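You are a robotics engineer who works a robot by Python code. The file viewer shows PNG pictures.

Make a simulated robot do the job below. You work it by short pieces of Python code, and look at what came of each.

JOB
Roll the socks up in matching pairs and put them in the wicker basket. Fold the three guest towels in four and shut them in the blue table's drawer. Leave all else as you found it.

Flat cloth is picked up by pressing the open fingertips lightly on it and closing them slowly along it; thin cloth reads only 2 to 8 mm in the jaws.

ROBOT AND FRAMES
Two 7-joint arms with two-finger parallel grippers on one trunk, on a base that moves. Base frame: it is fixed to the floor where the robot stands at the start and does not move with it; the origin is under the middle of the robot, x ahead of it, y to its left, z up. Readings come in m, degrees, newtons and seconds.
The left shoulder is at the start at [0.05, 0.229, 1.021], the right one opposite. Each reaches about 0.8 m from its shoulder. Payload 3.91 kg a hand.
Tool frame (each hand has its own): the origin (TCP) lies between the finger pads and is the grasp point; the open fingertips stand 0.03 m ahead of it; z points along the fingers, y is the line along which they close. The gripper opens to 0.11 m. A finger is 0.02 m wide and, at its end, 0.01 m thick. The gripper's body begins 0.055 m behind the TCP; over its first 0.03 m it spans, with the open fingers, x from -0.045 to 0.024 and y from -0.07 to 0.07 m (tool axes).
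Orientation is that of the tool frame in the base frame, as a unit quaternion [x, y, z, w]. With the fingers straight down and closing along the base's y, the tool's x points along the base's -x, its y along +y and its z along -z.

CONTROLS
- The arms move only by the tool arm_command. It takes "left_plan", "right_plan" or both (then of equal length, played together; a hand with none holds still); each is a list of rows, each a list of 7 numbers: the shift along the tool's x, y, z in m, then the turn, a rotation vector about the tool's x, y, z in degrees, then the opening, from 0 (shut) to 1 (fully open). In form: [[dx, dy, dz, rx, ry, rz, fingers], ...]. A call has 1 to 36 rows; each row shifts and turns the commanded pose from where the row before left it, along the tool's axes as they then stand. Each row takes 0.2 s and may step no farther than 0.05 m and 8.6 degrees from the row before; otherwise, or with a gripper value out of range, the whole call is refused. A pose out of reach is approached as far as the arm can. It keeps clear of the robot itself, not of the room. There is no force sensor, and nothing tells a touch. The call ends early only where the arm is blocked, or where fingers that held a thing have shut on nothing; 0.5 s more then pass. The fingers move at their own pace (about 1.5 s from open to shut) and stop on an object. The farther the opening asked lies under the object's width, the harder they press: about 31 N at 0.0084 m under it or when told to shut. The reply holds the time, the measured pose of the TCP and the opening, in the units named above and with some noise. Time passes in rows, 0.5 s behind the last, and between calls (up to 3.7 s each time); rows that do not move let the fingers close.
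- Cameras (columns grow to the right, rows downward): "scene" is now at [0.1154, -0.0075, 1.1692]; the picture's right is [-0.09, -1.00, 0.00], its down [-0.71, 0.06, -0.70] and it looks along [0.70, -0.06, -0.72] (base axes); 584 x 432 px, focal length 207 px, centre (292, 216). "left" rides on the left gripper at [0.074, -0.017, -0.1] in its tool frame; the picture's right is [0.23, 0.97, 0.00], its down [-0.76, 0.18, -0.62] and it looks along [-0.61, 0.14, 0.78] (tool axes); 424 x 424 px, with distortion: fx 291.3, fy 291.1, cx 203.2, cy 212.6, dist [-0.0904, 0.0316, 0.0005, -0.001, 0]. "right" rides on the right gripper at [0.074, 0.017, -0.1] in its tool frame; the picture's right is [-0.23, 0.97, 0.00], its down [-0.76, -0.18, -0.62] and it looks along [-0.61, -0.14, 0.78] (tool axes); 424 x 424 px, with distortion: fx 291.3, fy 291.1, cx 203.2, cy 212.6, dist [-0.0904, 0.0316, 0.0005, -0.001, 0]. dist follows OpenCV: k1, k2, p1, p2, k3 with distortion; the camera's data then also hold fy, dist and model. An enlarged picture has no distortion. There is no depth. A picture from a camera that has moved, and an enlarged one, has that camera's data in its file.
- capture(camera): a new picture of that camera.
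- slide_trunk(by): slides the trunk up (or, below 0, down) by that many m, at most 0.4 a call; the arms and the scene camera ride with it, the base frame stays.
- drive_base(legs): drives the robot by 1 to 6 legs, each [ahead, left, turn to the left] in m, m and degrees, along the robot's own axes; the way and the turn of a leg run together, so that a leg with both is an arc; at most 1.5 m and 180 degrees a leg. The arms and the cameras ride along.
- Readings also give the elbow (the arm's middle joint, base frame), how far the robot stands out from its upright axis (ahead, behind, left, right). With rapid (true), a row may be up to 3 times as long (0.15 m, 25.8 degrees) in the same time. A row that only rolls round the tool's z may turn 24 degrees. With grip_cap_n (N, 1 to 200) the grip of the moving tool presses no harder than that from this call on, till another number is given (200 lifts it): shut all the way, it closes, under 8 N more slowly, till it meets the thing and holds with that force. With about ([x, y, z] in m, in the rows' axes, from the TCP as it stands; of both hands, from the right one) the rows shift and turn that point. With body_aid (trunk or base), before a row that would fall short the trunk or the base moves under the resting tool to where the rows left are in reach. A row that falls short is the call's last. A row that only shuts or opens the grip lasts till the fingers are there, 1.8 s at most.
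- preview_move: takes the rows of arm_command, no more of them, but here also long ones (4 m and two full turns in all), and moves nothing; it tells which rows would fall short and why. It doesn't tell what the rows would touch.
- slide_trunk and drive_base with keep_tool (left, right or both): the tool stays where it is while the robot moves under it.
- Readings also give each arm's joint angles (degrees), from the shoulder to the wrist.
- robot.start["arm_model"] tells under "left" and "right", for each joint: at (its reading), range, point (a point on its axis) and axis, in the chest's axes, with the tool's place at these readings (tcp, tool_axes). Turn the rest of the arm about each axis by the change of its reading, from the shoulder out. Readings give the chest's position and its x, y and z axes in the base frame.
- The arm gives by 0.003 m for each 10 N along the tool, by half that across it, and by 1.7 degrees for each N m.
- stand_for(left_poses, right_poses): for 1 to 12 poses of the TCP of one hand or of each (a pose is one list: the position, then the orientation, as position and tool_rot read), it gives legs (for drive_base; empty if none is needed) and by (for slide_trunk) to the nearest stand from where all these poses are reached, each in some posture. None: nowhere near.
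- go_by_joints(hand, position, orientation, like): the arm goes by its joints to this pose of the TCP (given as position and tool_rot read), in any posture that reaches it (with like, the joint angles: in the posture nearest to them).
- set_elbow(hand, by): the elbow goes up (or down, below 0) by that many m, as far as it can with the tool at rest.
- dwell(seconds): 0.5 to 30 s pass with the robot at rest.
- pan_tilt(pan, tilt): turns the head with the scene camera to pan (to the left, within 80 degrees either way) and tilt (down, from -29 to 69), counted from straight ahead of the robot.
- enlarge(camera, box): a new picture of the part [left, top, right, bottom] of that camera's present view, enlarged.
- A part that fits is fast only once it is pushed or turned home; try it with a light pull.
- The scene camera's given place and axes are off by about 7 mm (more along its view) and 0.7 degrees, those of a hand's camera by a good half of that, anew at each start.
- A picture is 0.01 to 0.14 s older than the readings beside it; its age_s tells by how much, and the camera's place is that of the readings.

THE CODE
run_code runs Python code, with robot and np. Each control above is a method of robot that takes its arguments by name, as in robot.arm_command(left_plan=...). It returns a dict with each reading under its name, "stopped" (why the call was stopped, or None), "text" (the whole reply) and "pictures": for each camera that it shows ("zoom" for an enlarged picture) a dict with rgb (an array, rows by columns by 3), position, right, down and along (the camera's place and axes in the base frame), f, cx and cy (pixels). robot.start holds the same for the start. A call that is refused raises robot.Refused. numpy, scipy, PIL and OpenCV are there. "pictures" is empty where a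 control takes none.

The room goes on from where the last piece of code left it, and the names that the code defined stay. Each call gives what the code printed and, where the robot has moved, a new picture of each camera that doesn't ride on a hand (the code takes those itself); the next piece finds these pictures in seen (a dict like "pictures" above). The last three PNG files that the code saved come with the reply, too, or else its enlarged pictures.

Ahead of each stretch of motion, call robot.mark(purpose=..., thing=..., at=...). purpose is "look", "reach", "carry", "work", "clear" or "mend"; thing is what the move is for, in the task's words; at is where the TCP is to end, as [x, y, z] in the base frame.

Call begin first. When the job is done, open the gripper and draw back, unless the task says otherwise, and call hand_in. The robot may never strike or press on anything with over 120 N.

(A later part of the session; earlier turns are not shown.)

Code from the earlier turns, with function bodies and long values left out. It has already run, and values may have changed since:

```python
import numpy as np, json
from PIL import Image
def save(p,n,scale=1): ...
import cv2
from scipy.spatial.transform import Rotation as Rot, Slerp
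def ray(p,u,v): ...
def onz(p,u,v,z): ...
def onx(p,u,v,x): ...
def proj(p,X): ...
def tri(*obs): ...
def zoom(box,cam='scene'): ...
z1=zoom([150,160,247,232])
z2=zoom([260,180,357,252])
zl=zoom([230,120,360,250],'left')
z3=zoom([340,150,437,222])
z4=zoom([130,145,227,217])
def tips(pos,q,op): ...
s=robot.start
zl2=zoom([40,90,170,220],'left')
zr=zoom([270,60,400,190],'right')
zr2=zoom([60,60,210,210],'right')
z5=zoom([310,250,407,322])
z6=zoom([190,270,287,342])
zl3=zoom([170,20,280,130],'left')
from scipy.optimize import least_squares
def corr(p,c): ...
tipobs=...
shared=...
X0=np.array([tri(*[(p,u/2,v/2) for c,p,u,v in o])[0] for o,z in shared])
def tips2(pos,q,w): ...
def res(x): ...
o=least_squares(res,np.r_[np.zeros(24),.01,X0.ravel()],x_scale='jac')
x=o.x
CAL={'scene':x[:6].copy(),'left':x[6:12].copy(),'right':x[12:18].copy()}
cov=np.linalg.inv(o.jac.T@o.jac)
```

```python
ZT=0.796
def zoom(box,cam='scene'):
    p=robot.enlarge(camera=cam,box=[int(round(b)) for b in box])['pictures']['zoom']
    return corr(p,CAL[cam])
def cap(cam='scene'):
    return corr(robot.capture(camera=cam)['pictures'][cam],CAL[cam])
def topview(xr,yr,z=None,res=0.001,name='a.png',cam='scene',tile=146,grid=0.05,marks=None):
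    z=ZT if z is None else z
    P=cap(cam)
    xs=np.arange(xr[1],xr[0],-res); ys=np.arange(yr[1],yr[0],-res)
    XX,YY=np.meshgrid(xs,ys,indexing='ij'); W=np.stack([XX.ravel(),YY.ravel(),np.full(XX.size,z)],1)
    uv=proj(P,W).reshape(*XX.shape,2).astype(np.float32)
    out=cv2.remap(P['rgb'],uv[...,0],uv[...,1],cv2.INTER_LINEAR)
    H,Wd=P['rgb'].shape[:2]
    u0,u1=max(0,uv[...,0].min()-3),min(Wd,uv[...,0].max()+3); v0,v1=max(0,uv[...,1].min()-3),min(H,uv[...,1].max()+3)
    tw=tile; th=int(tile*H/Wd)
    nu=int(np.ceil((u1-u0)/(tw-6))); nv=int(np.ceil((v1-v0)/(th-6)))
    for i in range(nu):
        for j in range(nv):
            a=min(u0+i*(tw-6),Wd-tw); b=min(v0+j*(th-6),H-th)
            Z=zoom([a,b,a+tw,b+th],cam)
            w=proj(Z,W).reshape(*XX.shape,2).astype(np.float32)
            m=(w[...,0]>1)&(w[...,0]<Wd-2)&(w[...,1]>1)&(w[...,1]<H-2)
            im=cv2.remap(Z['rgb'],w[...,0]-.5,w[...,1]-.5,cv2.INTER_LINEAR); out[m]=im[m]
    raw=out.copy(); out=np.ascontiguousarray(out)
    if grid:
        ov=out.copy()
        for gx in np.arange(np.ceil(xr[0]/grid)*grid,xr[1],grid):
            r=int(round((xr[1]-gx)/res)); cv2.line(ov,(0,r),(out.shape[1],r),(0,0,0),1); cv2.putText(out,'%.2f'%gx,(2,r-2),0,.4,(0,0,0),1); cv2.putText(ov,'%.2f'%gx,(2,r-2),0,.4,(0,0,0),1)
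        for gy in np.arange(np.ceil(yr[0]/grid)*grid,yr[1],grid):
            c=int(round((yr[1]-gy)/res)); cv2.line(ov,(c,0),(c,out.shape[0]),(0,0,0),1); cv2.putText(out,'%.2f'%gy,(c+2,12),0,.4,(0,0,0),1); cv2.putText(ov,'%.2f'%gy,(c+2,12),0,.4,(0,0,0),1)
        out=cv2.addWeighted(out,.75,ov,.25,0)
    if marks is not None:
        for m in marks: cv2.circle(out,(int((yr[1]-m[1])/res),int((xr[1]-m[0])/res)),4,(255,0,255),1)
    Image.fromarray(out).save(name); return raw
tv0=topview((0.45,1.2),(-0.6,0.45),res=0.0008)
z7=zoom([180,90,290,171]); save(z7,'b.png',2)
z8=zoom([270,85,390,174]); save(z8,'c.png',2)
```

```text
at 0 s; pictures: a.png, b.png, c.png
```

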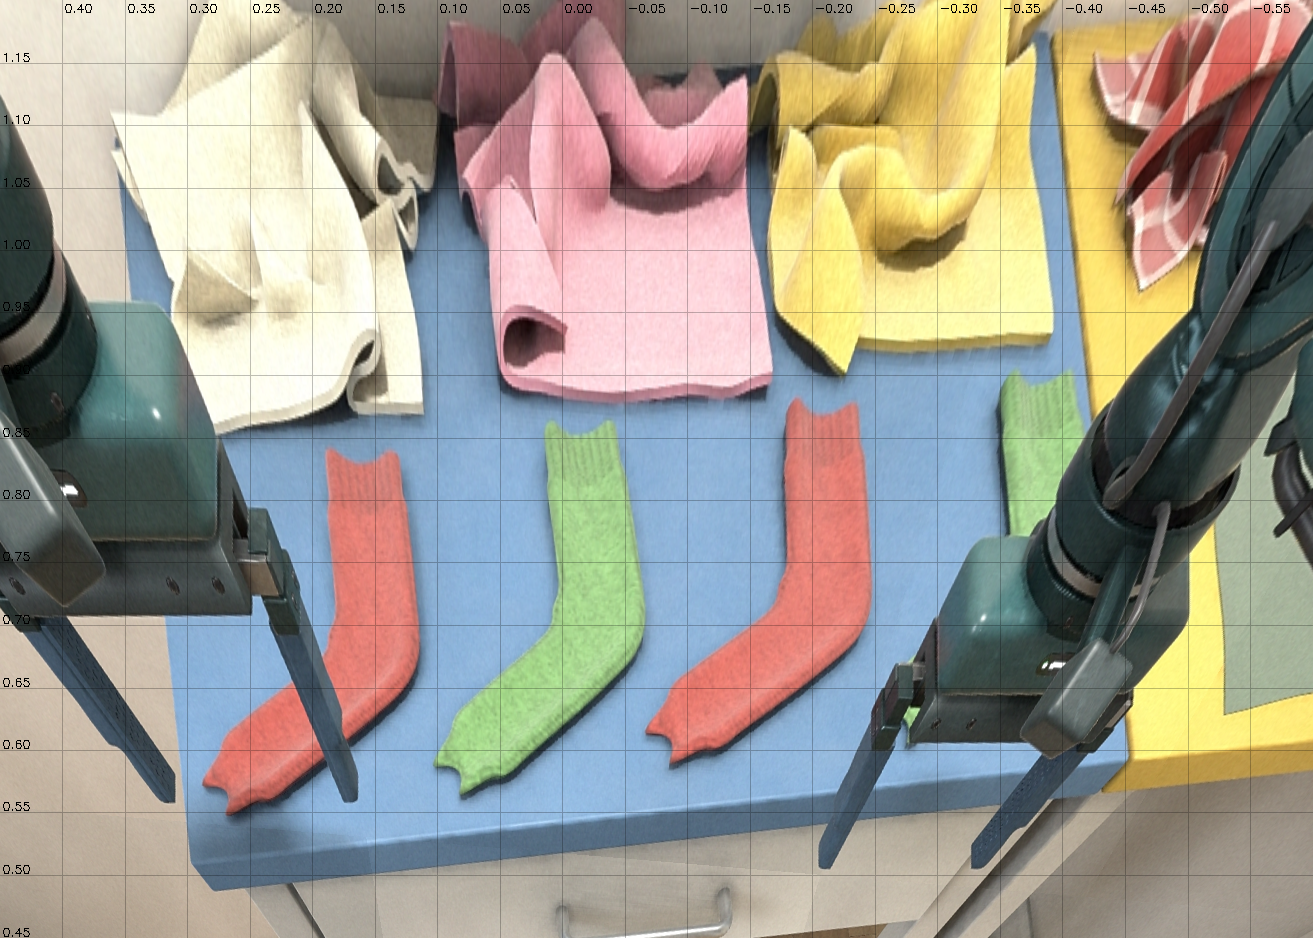

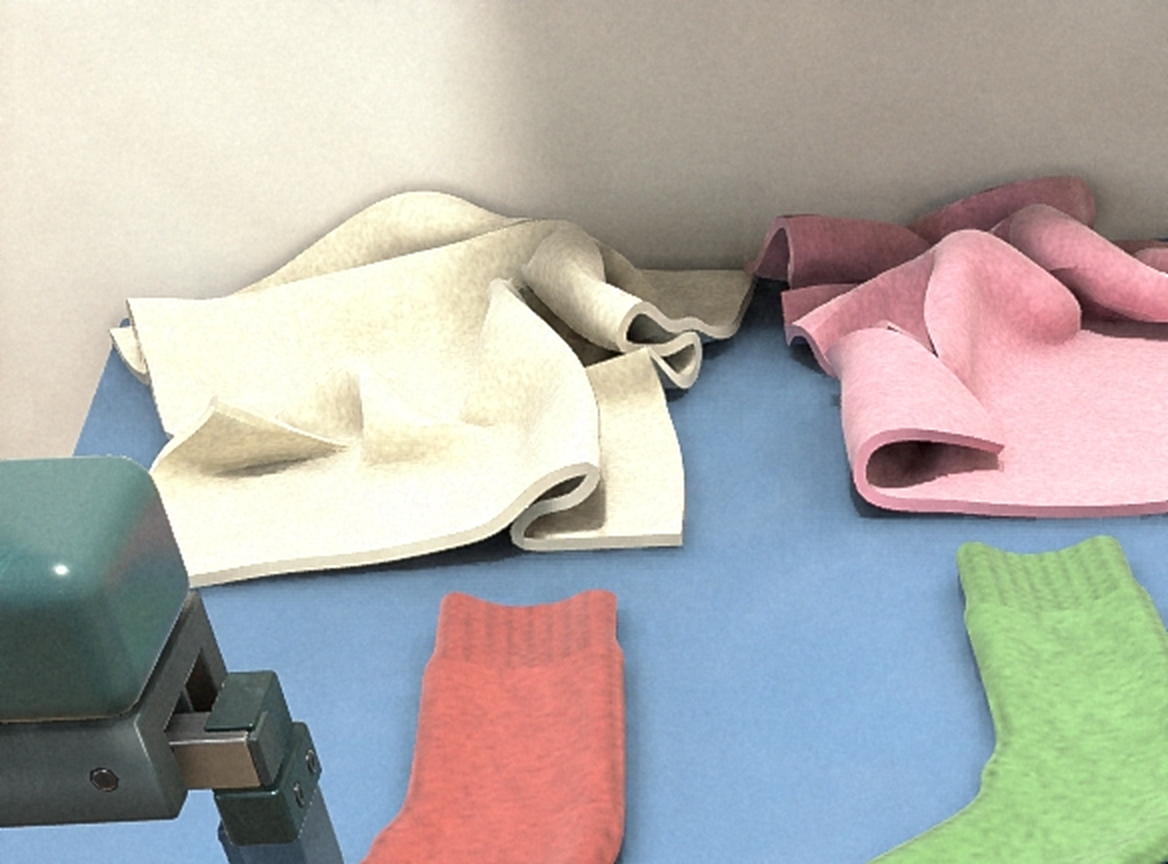

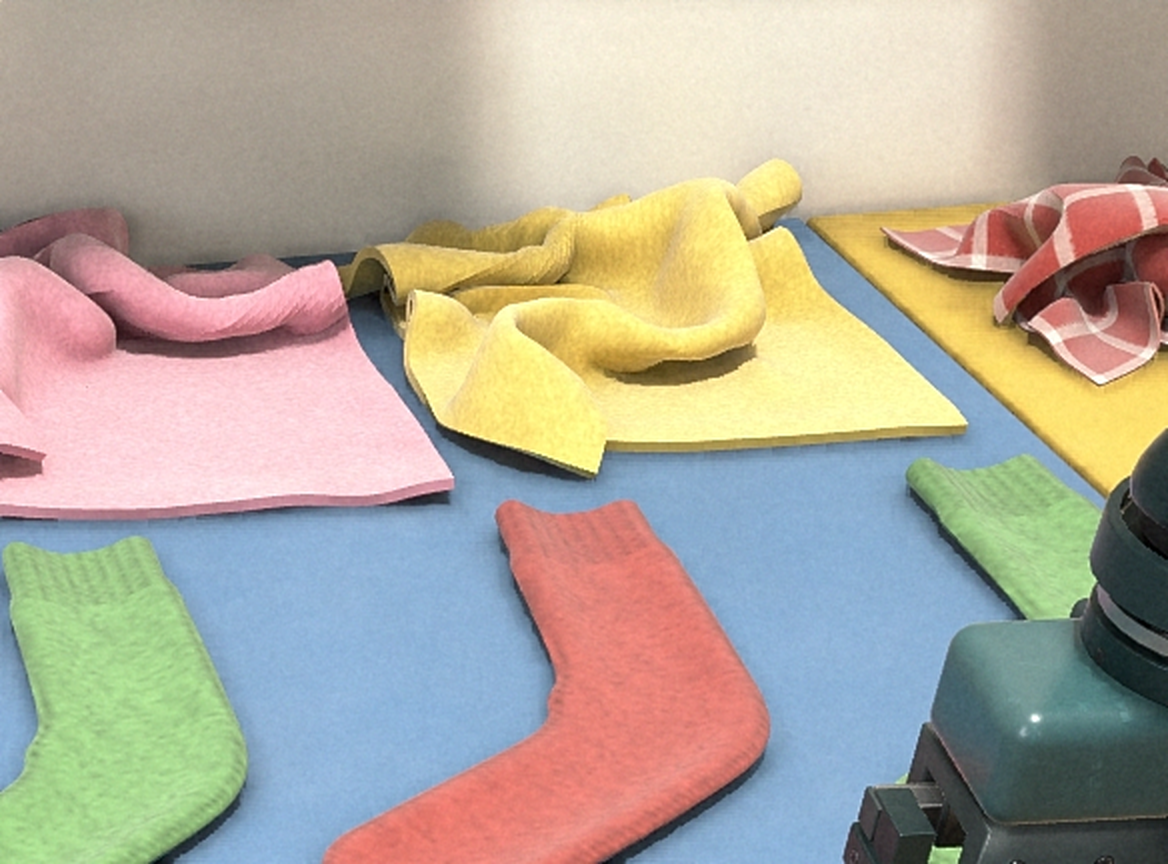

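```python
z9=zoom([205,0,345,104]); save(z9,'a.png',2)
# table frame
def tvpt(c,r): return np.array([1.2-r*0.0008,0.45-c*0.0008])
FL=np.array([0.5122,0.2987]); FR=onz(corr(z3,CAL['scene']),1059/2,330/2,ZT)[:2]; BR=onz(z8,803/2,219/2,ZT)[:2]
print(FL,FR,BR,np.linalg.norm(FL-FR),np.linalg.norm(BR-FR))
ev=(FL-FR)/np.linalg.norm(FL-FR); eu=np.array([ev[1],-ev[0]]); TH=np.degrees(np.arctan2(eu[1],eu[0])); O=(FL+FR)/2
print(TH,O,np.degrees(np.arctan2(*(BR-FR)[::-1])))
AM=robot.start['arm_model']
def fk(h,q,frames=False):
    m=AM[h]; Rm=np.eye(3); t=np.zeros(3); pts=[];axs=[]
    for i in range(7):
        a=np.array(m['axis'][i]);a=a/np.linalg.norm(a); p=np.array(m['point'][i])
        pts.append(Rm@p+t); axs.append(Rm@a)
        Ri=Rot.from_rotvec(a*np.radians(q[i]-m['at'][i])).as_matrix()
        t=t+Rm@(p-Ri@p); Rm=Rm@Ri
    P=Rm@np.array(m['tcp'])+t; Q=Rm@Rot.from_matrix(np.array(m['tool_axes']).T).as_matrix()
    return (P,Q,np.array(pts),np.array(axs)) if frames else (P,Q)
for h in('left','right'):
    P,Q,pts,axs=fk(h,AM[h]['at'],True); print(np.linalg.norm(pts[3]-pts[1]),np.linalg.norm(pts[5]-pts[3]),np.linalg.norm(P-pts[5]))
    print(fk(h,[0,0,0,0,0,0,0],True))
```

```text
[0.5122 0.2987] [ 0.5928 -0.4517] [ 1.174  -0.3897] 0.7547552425131361 0.5845563413603633
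6.129823730804916 [ 0.5525 -0.0765] 6.091472612783859
0.31067901441841866 0.3007006817418278 0.19000047368362008
(array([ 0.05  ,  0.229 , -0.8001]), array([[-1.    ,  0.0001, -0.    ],
       [ 0.0001,  1.    , -0.    ],
       [ 0.    , -0.    , -1.    ]]), array([[ 0.05  ,  0.1646,  0.    ],
       [ 0.05  ,  0.229 ,  0.    ],
       [ 0.05  ,  0.229 , -0.093 ],
       [ 0.07  ,  0.2289, -0.31  ],
       [ 0.05  ,  0.229 , -0.406 ],
       [ 0.05  ,  0.229 , -0.6101],
       [ 0.05  ,  0.229 , -0.6651]]), array([[ 0.    , -1.    ,  0.    ],
       [ 1.    ,  0.    ,  0.0001],
       [-0.    ,  0.    ,  1.    ],
       [-0.0001, -1.    , -0.    ],
       [ 0.    , -0.0001,  1.    ],
       [-0.0002, -1.    , -0.0001],
       [ 0.    ,  0.    ,  1.    ]]))
0.31065508204437925 0.3006572300810343 0.1899069772283262
(array([ 0.05  , -0.2289, -0.7999]), array([[-1.    , -0.0002, -0.0002],
       [-0.0002,  1.    , -0.    ],
       [ 0.0002, -0.    , -1.    ]]), array([[ 0.05  , -0.1646,  0.    ],
       [ 0.05  , -0.229 ,  0.    ],
       [ 0.05  , -0.229 , -0.093 ],
       [ 0.07  , -0.229 , -0.31  ],
       [ 0.05  , -0.2291, -0.406 ],
       [ 0.0501, -0.2291, -0.61  ],
       [ 0.0501, -0.229 , -0.665 ]]), array([[ 0.    , -1.    ,  0.    ],
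       [-1.    ,  0.    , -0.    ],
       [-0.    ,  0.0001, -1.    ],
       [ 0.    , -1.    , -0.0001],
       [-0.0002,  0.    , -1.    ],
       [ 0.0001, -1.    , -0.    ],
       [-0.0002, -0.    , -1.    ]]))
at 0 s; pictures: a.png
```

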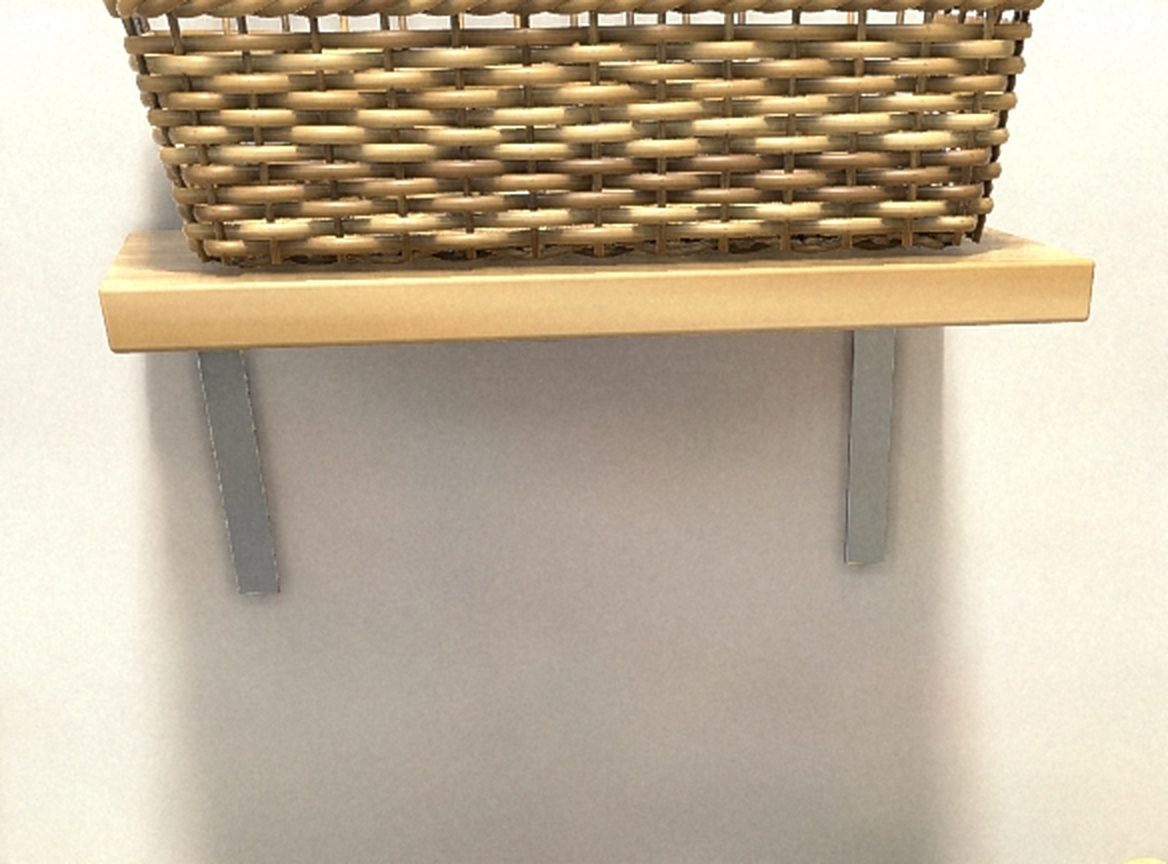

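```python
RT=Rot.from_euler('z',TH,degrees=True).as_matrix(); OT=np.r_[O,0]
def T2B(p): return np.asarray(p,float)@RT.T+OT
def B2T(p): return (np.asarray(p,float)-OT)@RT
def onu(p,a,b,u):
    o,d=ray(p,a,b); o=B2T(o); d=d@RT; return o+d*(u-o[0])/d[0]
def onv(p,a,b,v):
    o,d=ray(p,a,b); o=B2T(o); d=d@RT; return o+d*(v-o[1])/d[1]
def onzT(p,a,b,z=None): return B2T(onz(p,a,b,ZT if z is None else z))
bl=onu(z9,128/2,233/2,0.59); print(bl)
fl=onv(z9,100/2,292/2,bl[1]); print(fl, onu(z9,1093/2,261/2,fl[0]), onu(z9,110/2,352/2,fl[0]))
print(onu(z9,108/2,5/2,fl[0]),onu(z9,1043/2,0,fl[0]),onu(z9,200/2,262/2,fl[0]+.02),onu(z9,980/2,240/2,fl[0]+.02))
print('bracket',onu(z9,260/2,593/2,.59),onu(z9,865/2,562/2,.59))
z2c=corr(z2,CAL['scene']); zrc=corr(zr,CAL['right'])
print('drawer corner',B2T([0.5904,-0.3842,0.6618]))
print('handle', B2T(tri((z2c,846/2,442/2),(zrc,520/2,345/2))[0]))
print(onu(z2c,818/2,352/2,.005),onu(z2c,206/2,437/2,.005))
print('robot',B2T([0,0,0]))
```

```text
[0.59   0.1798 1.0929]
[0.3887 0.1798 1.092 ] [ 0.3887 -0.179   1.0937] [0.3887 0.1805 1.076 ]
[0.3887 0.1596 1.1606] [ 0.3887 -0.1504  1.1608] [0.4087 0.1452 1.0975] [ 0.4087 -0.1408  1.0987]
bracket [0.59   0.1499 0.9639] [ 0.59   -0.1494  0.965 ]
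drawer corner [ 0.0048 -0.31    0.6618]
handle [-0.0286 -0.0771  0.7136]
[ 0.005  -0.0797  0.7137] [0.005  0.0795 0.7135]
robot [-0.5412  0.1351  0.    ]
at 0 s; pictures: none, as the robot has not moved
```

```python
from scipy.interpolate import CubicHermiteSpline, PchipInterpolator
ST={}; CMD={}; OP={'left':1.0,'right':1.0}
def upd(r,sync=()):
    for k,v in r.items():
        if k not in('pictures',): ST[k]=v
    for h in sync: CMD[h]=meas(h)
    return r
def meas(h): return (B2T(ST[h+'_position']), RT.T@Rot.from_quat(ST[h+'_tool_rot']).as_matrix())
upd(robot.start,('left','right'))
def chest():
    return B2T(ST['chest position']), RT.T@np.array(ST['chest axes']).T
def show():
    for h in('left','right'):
        p,Rm=meas(h); print(h,'p',p,'cmd-err mm',np.round((p-CMD[h][0])*1000,1),'deg %.1f'%np.degrees(Rot.from_matrix(Rm.T@CMD[h][1]).magnitude()),'open',ST[h+'_opening'],'q',ST[h+'_joint angles'],'elb',np.round(B2T(ST[h+'_elbow']),2))
    c,A=chest(); print('t',ST['t'],'chest',c,'hd %.1f'%np.degrees(np.arctan2(A[1,0],A[0,0])),'stopped',ST.get('stopped'))
def unit(v): v=np.array(v,float); return v/np.linalg.norm(v)
def RV(ax,deg): return Rot.from_rotvec(unit(ax)*np.radians(deg)).as_matrix()
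RD=np.diag([-1.,1,-1])
def ori(yaw=0,ty=0,tx=0):
    "fingers down, turned by yaw about the vertical; ty>0 swings the wrist to the side away from the camera; tx about tool x"
    return RV([0,0,1],yaw)@RD@RV([0,1,0],ty)@RV([1,0,0],tx)
def low(Rm,op=0.0):
    "how far the lowest fingertip corner stands under the TCP"
    c=[Rm@np.array([sx*.01,sy*(op/2+k),.03]) for sx in(1,-1) for sy in(1,-1) for k in(0,.006)]
    return -min(a[2] for a in c)
def drive_to(u,v,hd,**kw):
    c,A=chest(); h0=np.arctan2(A[1,0],A[0,0]); th=np.radians(hd)-h0
    d=(A.T@(np.array([u,v,c[2]])-c))[:2]
    if abs(th)>1e-3:
        V=np.array([[np.sin(th),-(1-np.cos(th))],[1-np.cos(th),np.sin(th)]])/th; d=np.linalg.solve(V,d)
    r=robot.drive_base(legs=[[float(d[0]),float(d[1]),float(np.degrees(th))]],**kw); upd(r,('left','right')); return r
def trunk(by,**kw):
    r=robot.slide_trunk(by=float(by),**kw); upd(r,('left','right')); return r
def mark(purpose,thing,p): robot.mark(purpose=purpose,thing=thing,at=[float(a) for a in T2B(p)])
def W(p=None,R=None,o=None,v=None,n=None): return dict(p=None if p is None else np.array(p,float),R=R,o=o,v=v,n=n)
def sample(plans,v=0.035,w=6.5,start=None):
    hs=list(plans); K=len(plans[hs[0]]); full={}
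    for h in hs:
        p,Rm=CMD[h] if start is None else start[h][:2]; o=OP[h] if start is None else start[h][2]; L=[(p,Rm,o)]
        assert len(plans[h])==K
        for wp in plans[h]:
            p=p if wp['p'] is None else wp['p']; Rm=Rm if wp['R'] is None else wp['R']; o=o if wp['o'] is None else wp['o']/0.11; L.append((p,Rm,o))
        full[h]=L
    dur=[]
    for k in range(K):
        vv=min([plans[h][k]['v'] for h in hs if plans[h][k]['v']] or [v]); nn=max([plans[h][k]['n'] or 0 for h in hs])
        d=max(max(np.linalg.norm(full[h][k+1][0]-full[h][k][0])/vv,np.degrees(Rot.from_matrix(full[h][k][1].T@full[h][k+1][1]).magnitude())/w) for h in hs)
        dur.append(max(d,nn,0.3))
    dur=np.array(dur); dur[0]+=.4; dur[-1]+=.4
    for it in range(40):
        N=int(np.ceil(dur.sum()-1e-6)); t=np.r_[0,np.cumsum(dur)]*N/dur.sum(); ts=np.arange(N+1); out={}; ok=True
        for h in hs:
            P=np.array([a[0] for a in full[h]]); Rs=Rot.from_matrix(np.array([a[1] for a in full[h]]))
            ang=np.r_[0,np.cumsum((Rs[:-1].inv()*Rs[1:]).magnitude()+1e-7)]
            Y=np.c_[P,ang]
            D=PchipInterpolator(t,Y).derivative()(t); D[0]=(Y[1]-Y[0])/(t[1]-t[0])*.4; D[-1]=(Y[-1]-Y[-2])/(t[-1]-t[-2])*.4
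            Ys=CubicHermiteSpline(t,Y,D)(np.clip(ts,0,t[-1]))
            Rr=Slerp(ang,Rs)(np.clip(Ys[:,3],0,ang[-1])); os_=np.interp(ts,t,[a[2] for a in full[h]])
            out[h]=[(Ys[i,:3],Rr[i].as_matrix(),os_[i]) for i in range(N+1)]
            if np.linalg.norm(np.diff(Ys[:,:3],axis=0),axis=1).max()>.049 or np.degrees((Rr[:-1].inv()*Rr[1:]).magnitude()).max()>8.4: ok=False
        if ok: return out
        dur*=1.05
def torows(seq):
    rows=[]
    for a,b in zip(seq[:-1],seq[1:]):
        rows.append([float(x) for x in np.r_[a[1].T@(b[0]-a[0]),np.degrees(Rot.from_matrix(a[1].T@b[1]).as_rotvec()),np.clip(b[2],0,1)]])
    return rows
def play(seqs,**kw):
    N=len(next(iter(seqs.values())))-1; i=0; nch=int(np.ceil(N/36)); sz=int(np.ceil(N/nch))
    while i<N:
        j=min(N,i+sz); r=robot.arm_command(**{h+'_plan':torows(sq[i:j+1]) for h,sq in seqs.items()},**kw); upd(r)
        for h,sq in seqs.items(): CMD[h]=(sq[j][0],sq[j][1]); OP[h]=float(sq[j][2])
        if r['stopped']:
            print('STOPPED',r['stopped']); print(r['text'][:600])
            for h in seqs: CMD[h]=meas(h)
            raise RuntimeError('stopped')
        i=j
    return r
def go(left=None,right=None,v=0.035,w=6.5,**kw):
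    pl={h:p for h,p in(('left',left),('right',right)) if p}
    return play(sample(pl,v,w),**kw)
def pre(left=None,right=None):
    pl={h:p for h,p in(('left',left),('right',right)) if p}; a={}
    for h,L in pl.items():
        p,Rm=CMD[h]; sq=[(p,Rm,OP[h])]
        for wp in L:
            p=p if wp['p'] is None else wp['p']; Rm=Rm if wp['R'] is None else wp['R']; sq.append((p,Rm,OP[h] if wp['o'] is None else wp['o']/.11))
        a[h+'_plan']=torows(sq)
    print(robot.preview_move(**a)['text'])
mark('reach','socks',[0.2,0.3,1.01])
r=trunk(0.12); print(r['text'])
r=drive_to(-0.31,0.135,0); print(r['text']); show()
```

```text
t: 2.0
left_position: [0.4918, 0.2005, 1.0101]
left_tool_rot: [-0.003, 1.0, 0.001, -0.001]
left_opening: 0.11
left_joint angles: [103.1, 41.9, -97.1, 93.5, 99.8, -91.2, 51.5]
left_elbow: [0.2881, 0.421, 1.191]
right_position: [0.5089, -0.2683, 0.9491]
right_tool_rot: [-0.001, 1.0, -0.003, -0.003]
right_opening: 0.11
right_joint angles: [80.7, 47.8, -76.3, 89.4, -96.4, 97.1, -139.7]
right_elbow: [0.2702, -0.4462, 1.107]
trunk travel left (down, up): [-0.361, 0.142]
robot x, y, heading: [0.0036, -0.0004, 0.3]
stands out: [0.56, 0.3, 0.49, 0.51]
chest position: [0.0002, -0.0, 1.1382]
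chest axes: [[1.0, 0.0, -0.0001], [0.0, 1.0, 0.0], [0.0001, 0.0, 1.0]]
head pan, tilt: [-5.0, 45.7]
t: 4.0
left_position: [0.6994, 0.276, 1.0107]
left_tool_rot: [-0.056, 0.998, 0.001, -0.001]
left_opening: 0.11
left_joint angles: [103.1, 41.9, -97.1, 93.5, 99.9, -91.3, 51.5]
left_elbow: [0.474, 0.4739, 1.1909]
right_position: [0.7668, -0.1882, 0.9499]
right_tool_rot: [-0.054, 0.999, -0.003, -0.003]
right_opening: 0.11
right_joint angles: [80.8, 47.8, -76.3, 89.3, -96.3, 97.2, -139.8]
right_elbow: [0.548, -0.39, 1.1068]
trunk travel left (down, up): [-0.358, 0.145]
robot x, y, heading: [0.2313, 0.0249, 6.1]
stands out: [0.56, 0.3, 0.49, 0.51]
chest position: [0.2316, 0.0247, 1.1384]
chest axes: [[0.9944, 0.1056, -0.0003], [-0.1056, 0.9944, 0.0], [0.0003, 0.0001, 1.0]]
head pan, tilt: [-5.0, 45.7]
left p [0.1837 0.3348 1.0107] cmd-err mm [0. 0. 0.] deg 0.0 open 0.11 q [103.1, 41.9, -97.1, 93.5, 99.9, -91.3, 51.5] elb [-0.02  0.56  1.19]
right p [ 0.2012 -0.1339  0.9499] cmd-err mm [0. 0. 0.] deg 0.0 open 0.11 q [80.8, 47.8, -76.3, 89.3, -96.3, 97.2, -139.8] elb [-0.04 -0.31  1.11]
t 4.0 chest [-0.3083  0.1349  1.1384] hd -0.1 stopped None
at 4 s; pictures: scene
```

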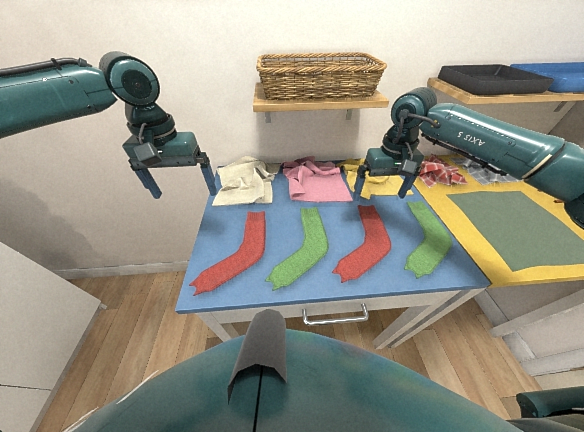

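```python
def topview(ur=(-0.03,0.62),vr=(-0.42,0.42),z=None,res=0.0007,name='a.png',cam='scene',tile=146,grid=0.05,marks=None):
    z=ZT if z is None else z
    P=cap(cam)
    xs=np.arange(ur[1],ur[0],-res); ys=np.arange(vr[1],vr[0],-res)
    XX,YY=np.meshgrid(xs,ys,indexing='ij'); Wp=T2B(np.stack([XX.ravel(),YY.ravel(),np.full(XX.size,z)],1))
    uv=proj(P,Wp).reshape(*XX.shape,2).astype(np.float32)
    out=cv2.remap(P['rgb'],uv[...,0]-.5,uv[...,1]-.5,cv2.INTER_LINEAR)
    H,Wd=P['rgb'].shape[:2]
    u0,u1=max(0,uv[...,0].min()-3),min(Wd,uv[...,0].max()+3); v0,v1=max(0,uv[...,1].min()-3),min(H,uv[...,1].max()+3)
    tw=tile; th=int(tile*H/Wd)
    nu=int(np.ceil((u1-u0)/(tw-6))); nv=int(np.ceil((v1-v0)/(th-6)))
    for i in range(nu):
        for j in range(nv):
            a=min(u0+i*(tw-6),Wd-tw); b=min(v0+j*(th-6),H-th)
            Z=zoom([a,b,a+tw,b+th],cam)
            w=proj(Z,Wp).reshape(*XX.shape,2).astype(np.float32)
            m=(w[...,0]>1)&(w[...,0]<Wd-2)&(w[...,1]>1)&(w[...,1]<H-2)
            im=cv2.remap(Z['rgb'],w[...,0]-.5,w[...,1]-.5,cv2.INTER_LINEAR); out[m]=im[m]
    raw=out.copy(); out=np.ascontiguousarray(out)
    if grid:
        ov=out.copy()
        for gx in np.arange(np.ceil(ur[0]/grid)*grid,ur[1],grid):
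            r=int(round((ur[1]-gx)/res)); cv2.line(ov,(0,r),(out.shape[1],r),(0,0,0),1)
            for im in(out,ov): cv2.putText(im,'%.2f'%gx,(2,r-2),0,.45,(0,0,0),1)
        for gy in np.arange(np.ceil(vr[0]/grid)*grid,vr[1],grid):
            c=int(round((vr[1]-gy)/res)); cv2.line(ov,(c,0),(c,out.shape[0]),(0,0,0),1)
            for im in(out,ov): cv2.putText(im,'%.2f'%gy,(c+2,12),0,.45,(0,0,0),1)
        out=cv2.addWeighted(out,.75,ov,.25,0)
    if marks is not None:
        for m in marks: cv2.circle(out,(int((vr[1]-m[1])/res),int((ur[1]-m[0])/res)),4,(255,0,255),2)
    Image.fromarray(out).save(name); return dict(im=raw,u1=ur[1],v1=vr[1],res=res)
def look(pT,size=0.3,name='b.png',cam='scene',sc=2):
    P=cap(cam); X=T2B(pT); c=proj(P,X)[0]; dep=(X-P['position'])@P['along']; H,Wd=P['rgb'].shape[:2]
    w=min(Wd,max(Wd/6,size*P['f']/dep)); h=w*H/Wd
    a=np.clip(c[0]-w/2,0,Wd-w); b=np.clip(c[1]-h/2,0,H-h)
    Z=zoom([a,b,a+w,b+h],cam); save(Z,name,sc); return Z
def hand(h,name,sc=2):
    P=cap(h); Image.fromarray(P['rgb']).resize((424*sc,424*sc),Image.LANCZOS).save(name); return P
tv=topview()
zb=look([.48,0,1.13],.45,'b.png')
zc=look([.18,-.1,.8],.4,'c.png')
```

```text
at 4 s; pictures: a.png, b.png, c.png
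```

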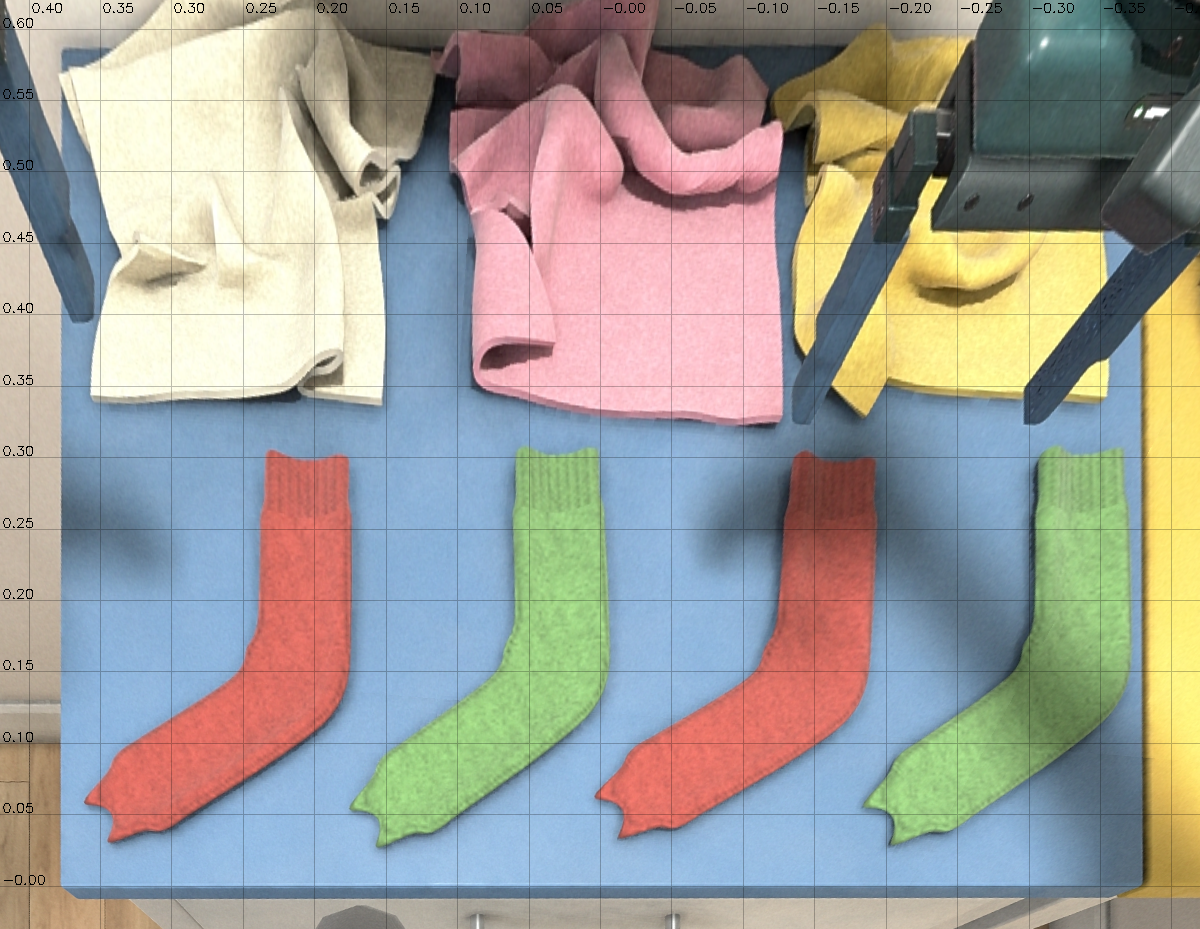

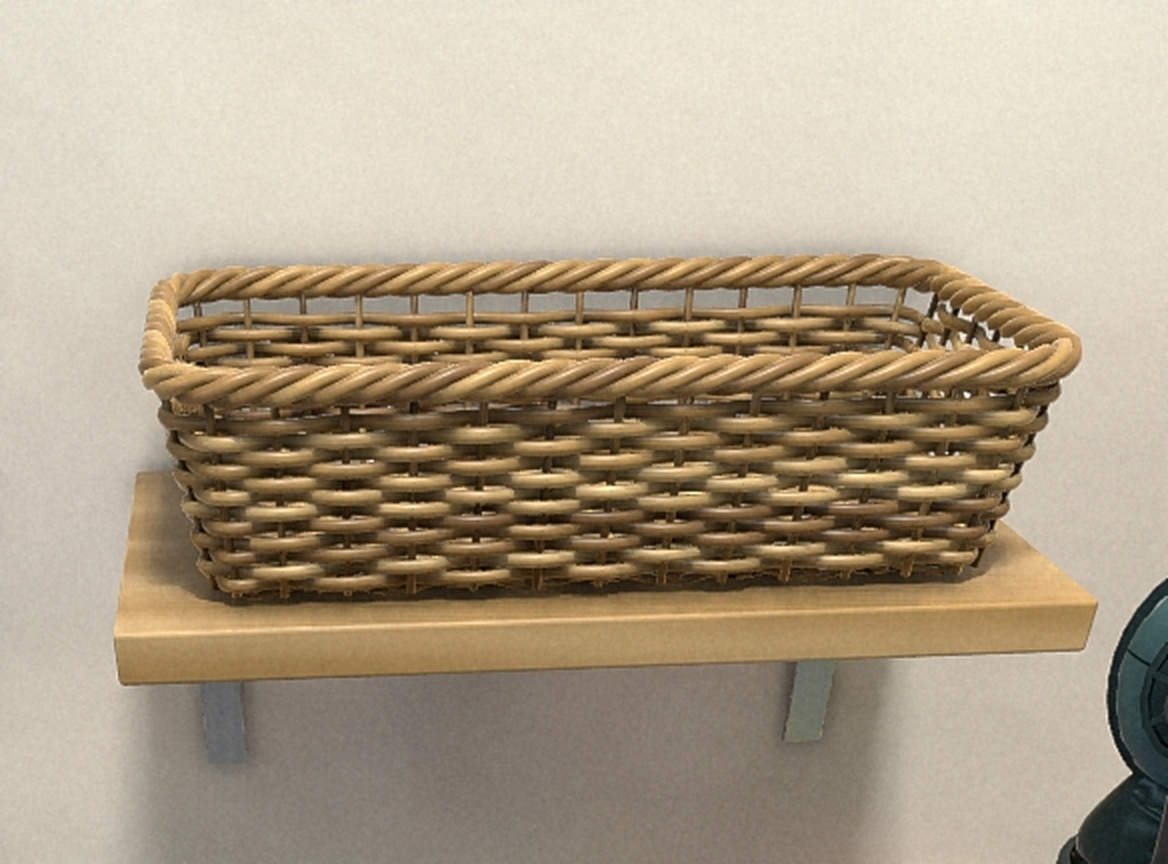

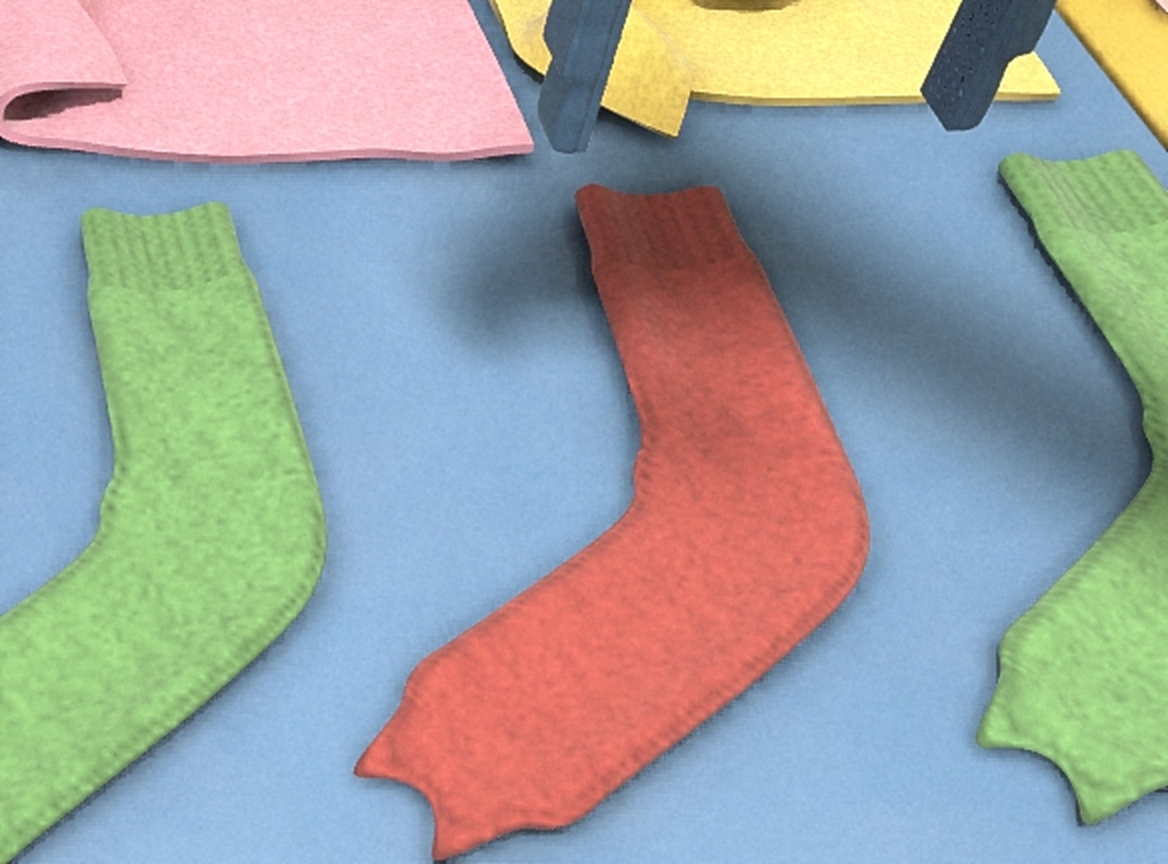

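```python
GL=np.array([0.073,0.307]); GR=np.array([0.258,0.205])
RL=ori(33); RR=ori(-90,ty=8)
print(RR[:,2],RR[:,0])
pre(left=[W([*GL,.87],RL,.05),W([*GL,.826]),W([*GL,.9]),W([0.076,-0.05,.9],ori(31,tx=0))],right=[W([*GR,.87],RR,.05),W([*GR,.826]),W([*GR,.9]),W([.258,-.16,.9],ori(-94))])
```

```text
[-0.      0.1392 -0.9903] [-0.      0.9903  0.1392]
every row is in reach
at 4 s; pictures: scene
```

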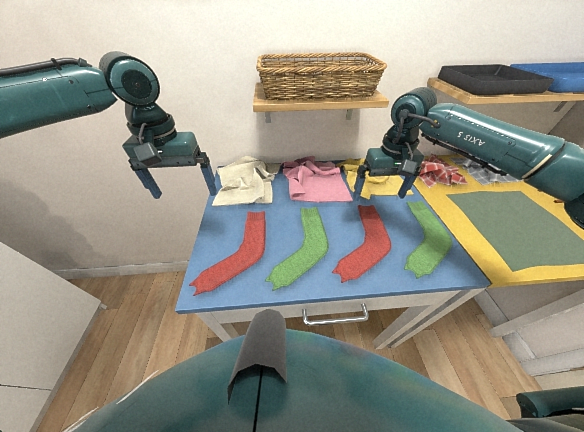

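```python
RR=ori(-90,ty=5); GR=np.array([0.258,0.203])
mark('reach','red sock',[*GR,.826])
go(left=[W([0.085,.325,.92],ori(25),.07),W([*GL,.845],RL,.045)],right=[W([.245,.13,.90],ori(-72,ty=4),.06),W([*GR,.845],RR,.045)])
show()
PL=hand('left','a.png'); PR=hand('right','b.png'); Z=look([.17,.25,.82],.45,'c.png')
```

```text
left p [0.0738 0.3069 0.8443] cmd-err mm [ 0.8 -0.1 -0.7] deg 0.3 open 0.0449 q [88.4, 46.3, -108.6, 117.5, 79.4, -73.0, 106.0] elb [-0.03  0.57  1.12]
right p [0.2579 0.2038 0.8452] cmd-err mm [-0.1  0.8  0.2] deg 0.2 open 0.0451 q [75.4, -12.5, -79.5, 32.6, -105.6, 81.7, -45.8] elb [ 0.03 -0.01  1.07]
t 7.5 chest [-0.3077  0.135   1.138 ] hd -0.1 stopped None
at 7 s; pictures: scene, a.png, b.png, c.png
```

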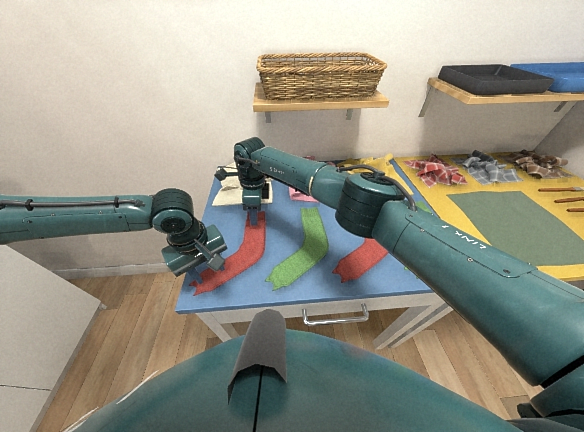

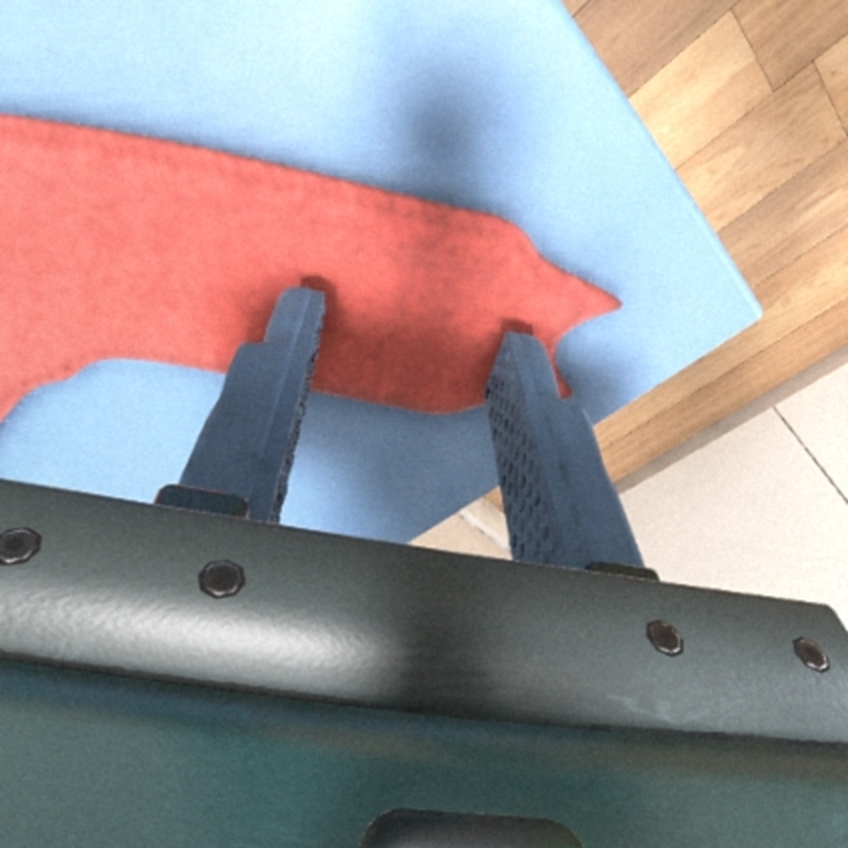

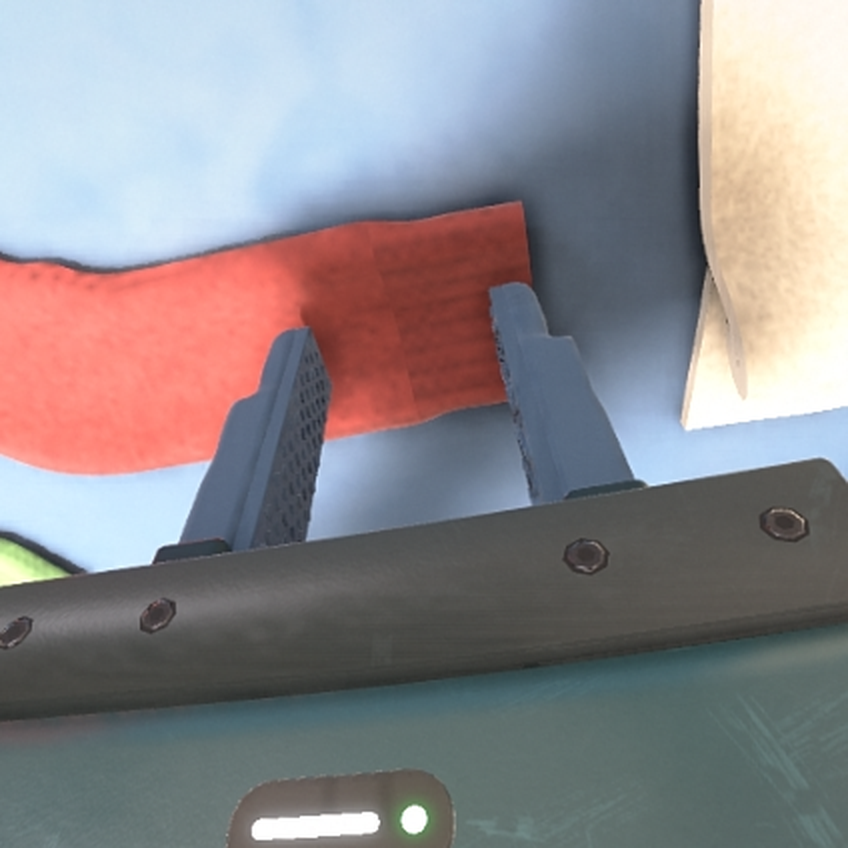

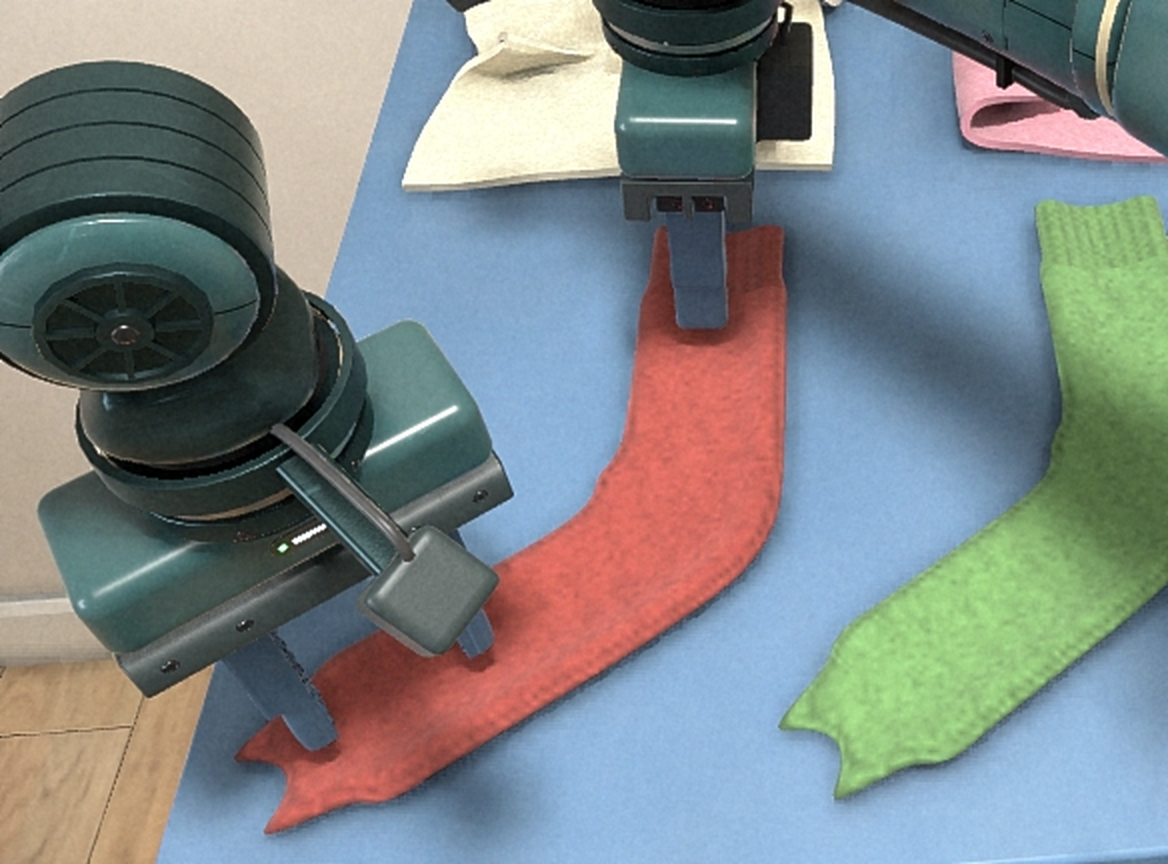

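```python
go(left=[W([*GL,.829],v=.008)],right=[W([*GR,.830],v=.008)]); show()
PL=hand('left','a.png'); PR=hand('right','b.png'); Z=look([.17,.25,.80],.35,'c.png')
```

```text
left p [0.0729 0.307  0.8297] cmd-err mm [-0.1 -0.   0.7] deg 0.2 open 0.0449 q [86.5, 45.8, -109.3, 116.5, 77.4, -71.7, 106.3] elb [-0.03  0.57  1.12]
right p [0.2579 0.203  0.8312] cmd-err mm [-0.1  0.   1.2] deg 0.3 open 0.0451 q [74.2, -13.2, -80.0, 30.8, -106.0, 80.1, -46.8] elb [ 0.03 -0.    1.06]
t 8.4 chest [-0.3079  0.135   1.1382] hd -0.1 stopped None
at 8 s; pictures: scene, a.png, b.png, c.png
```

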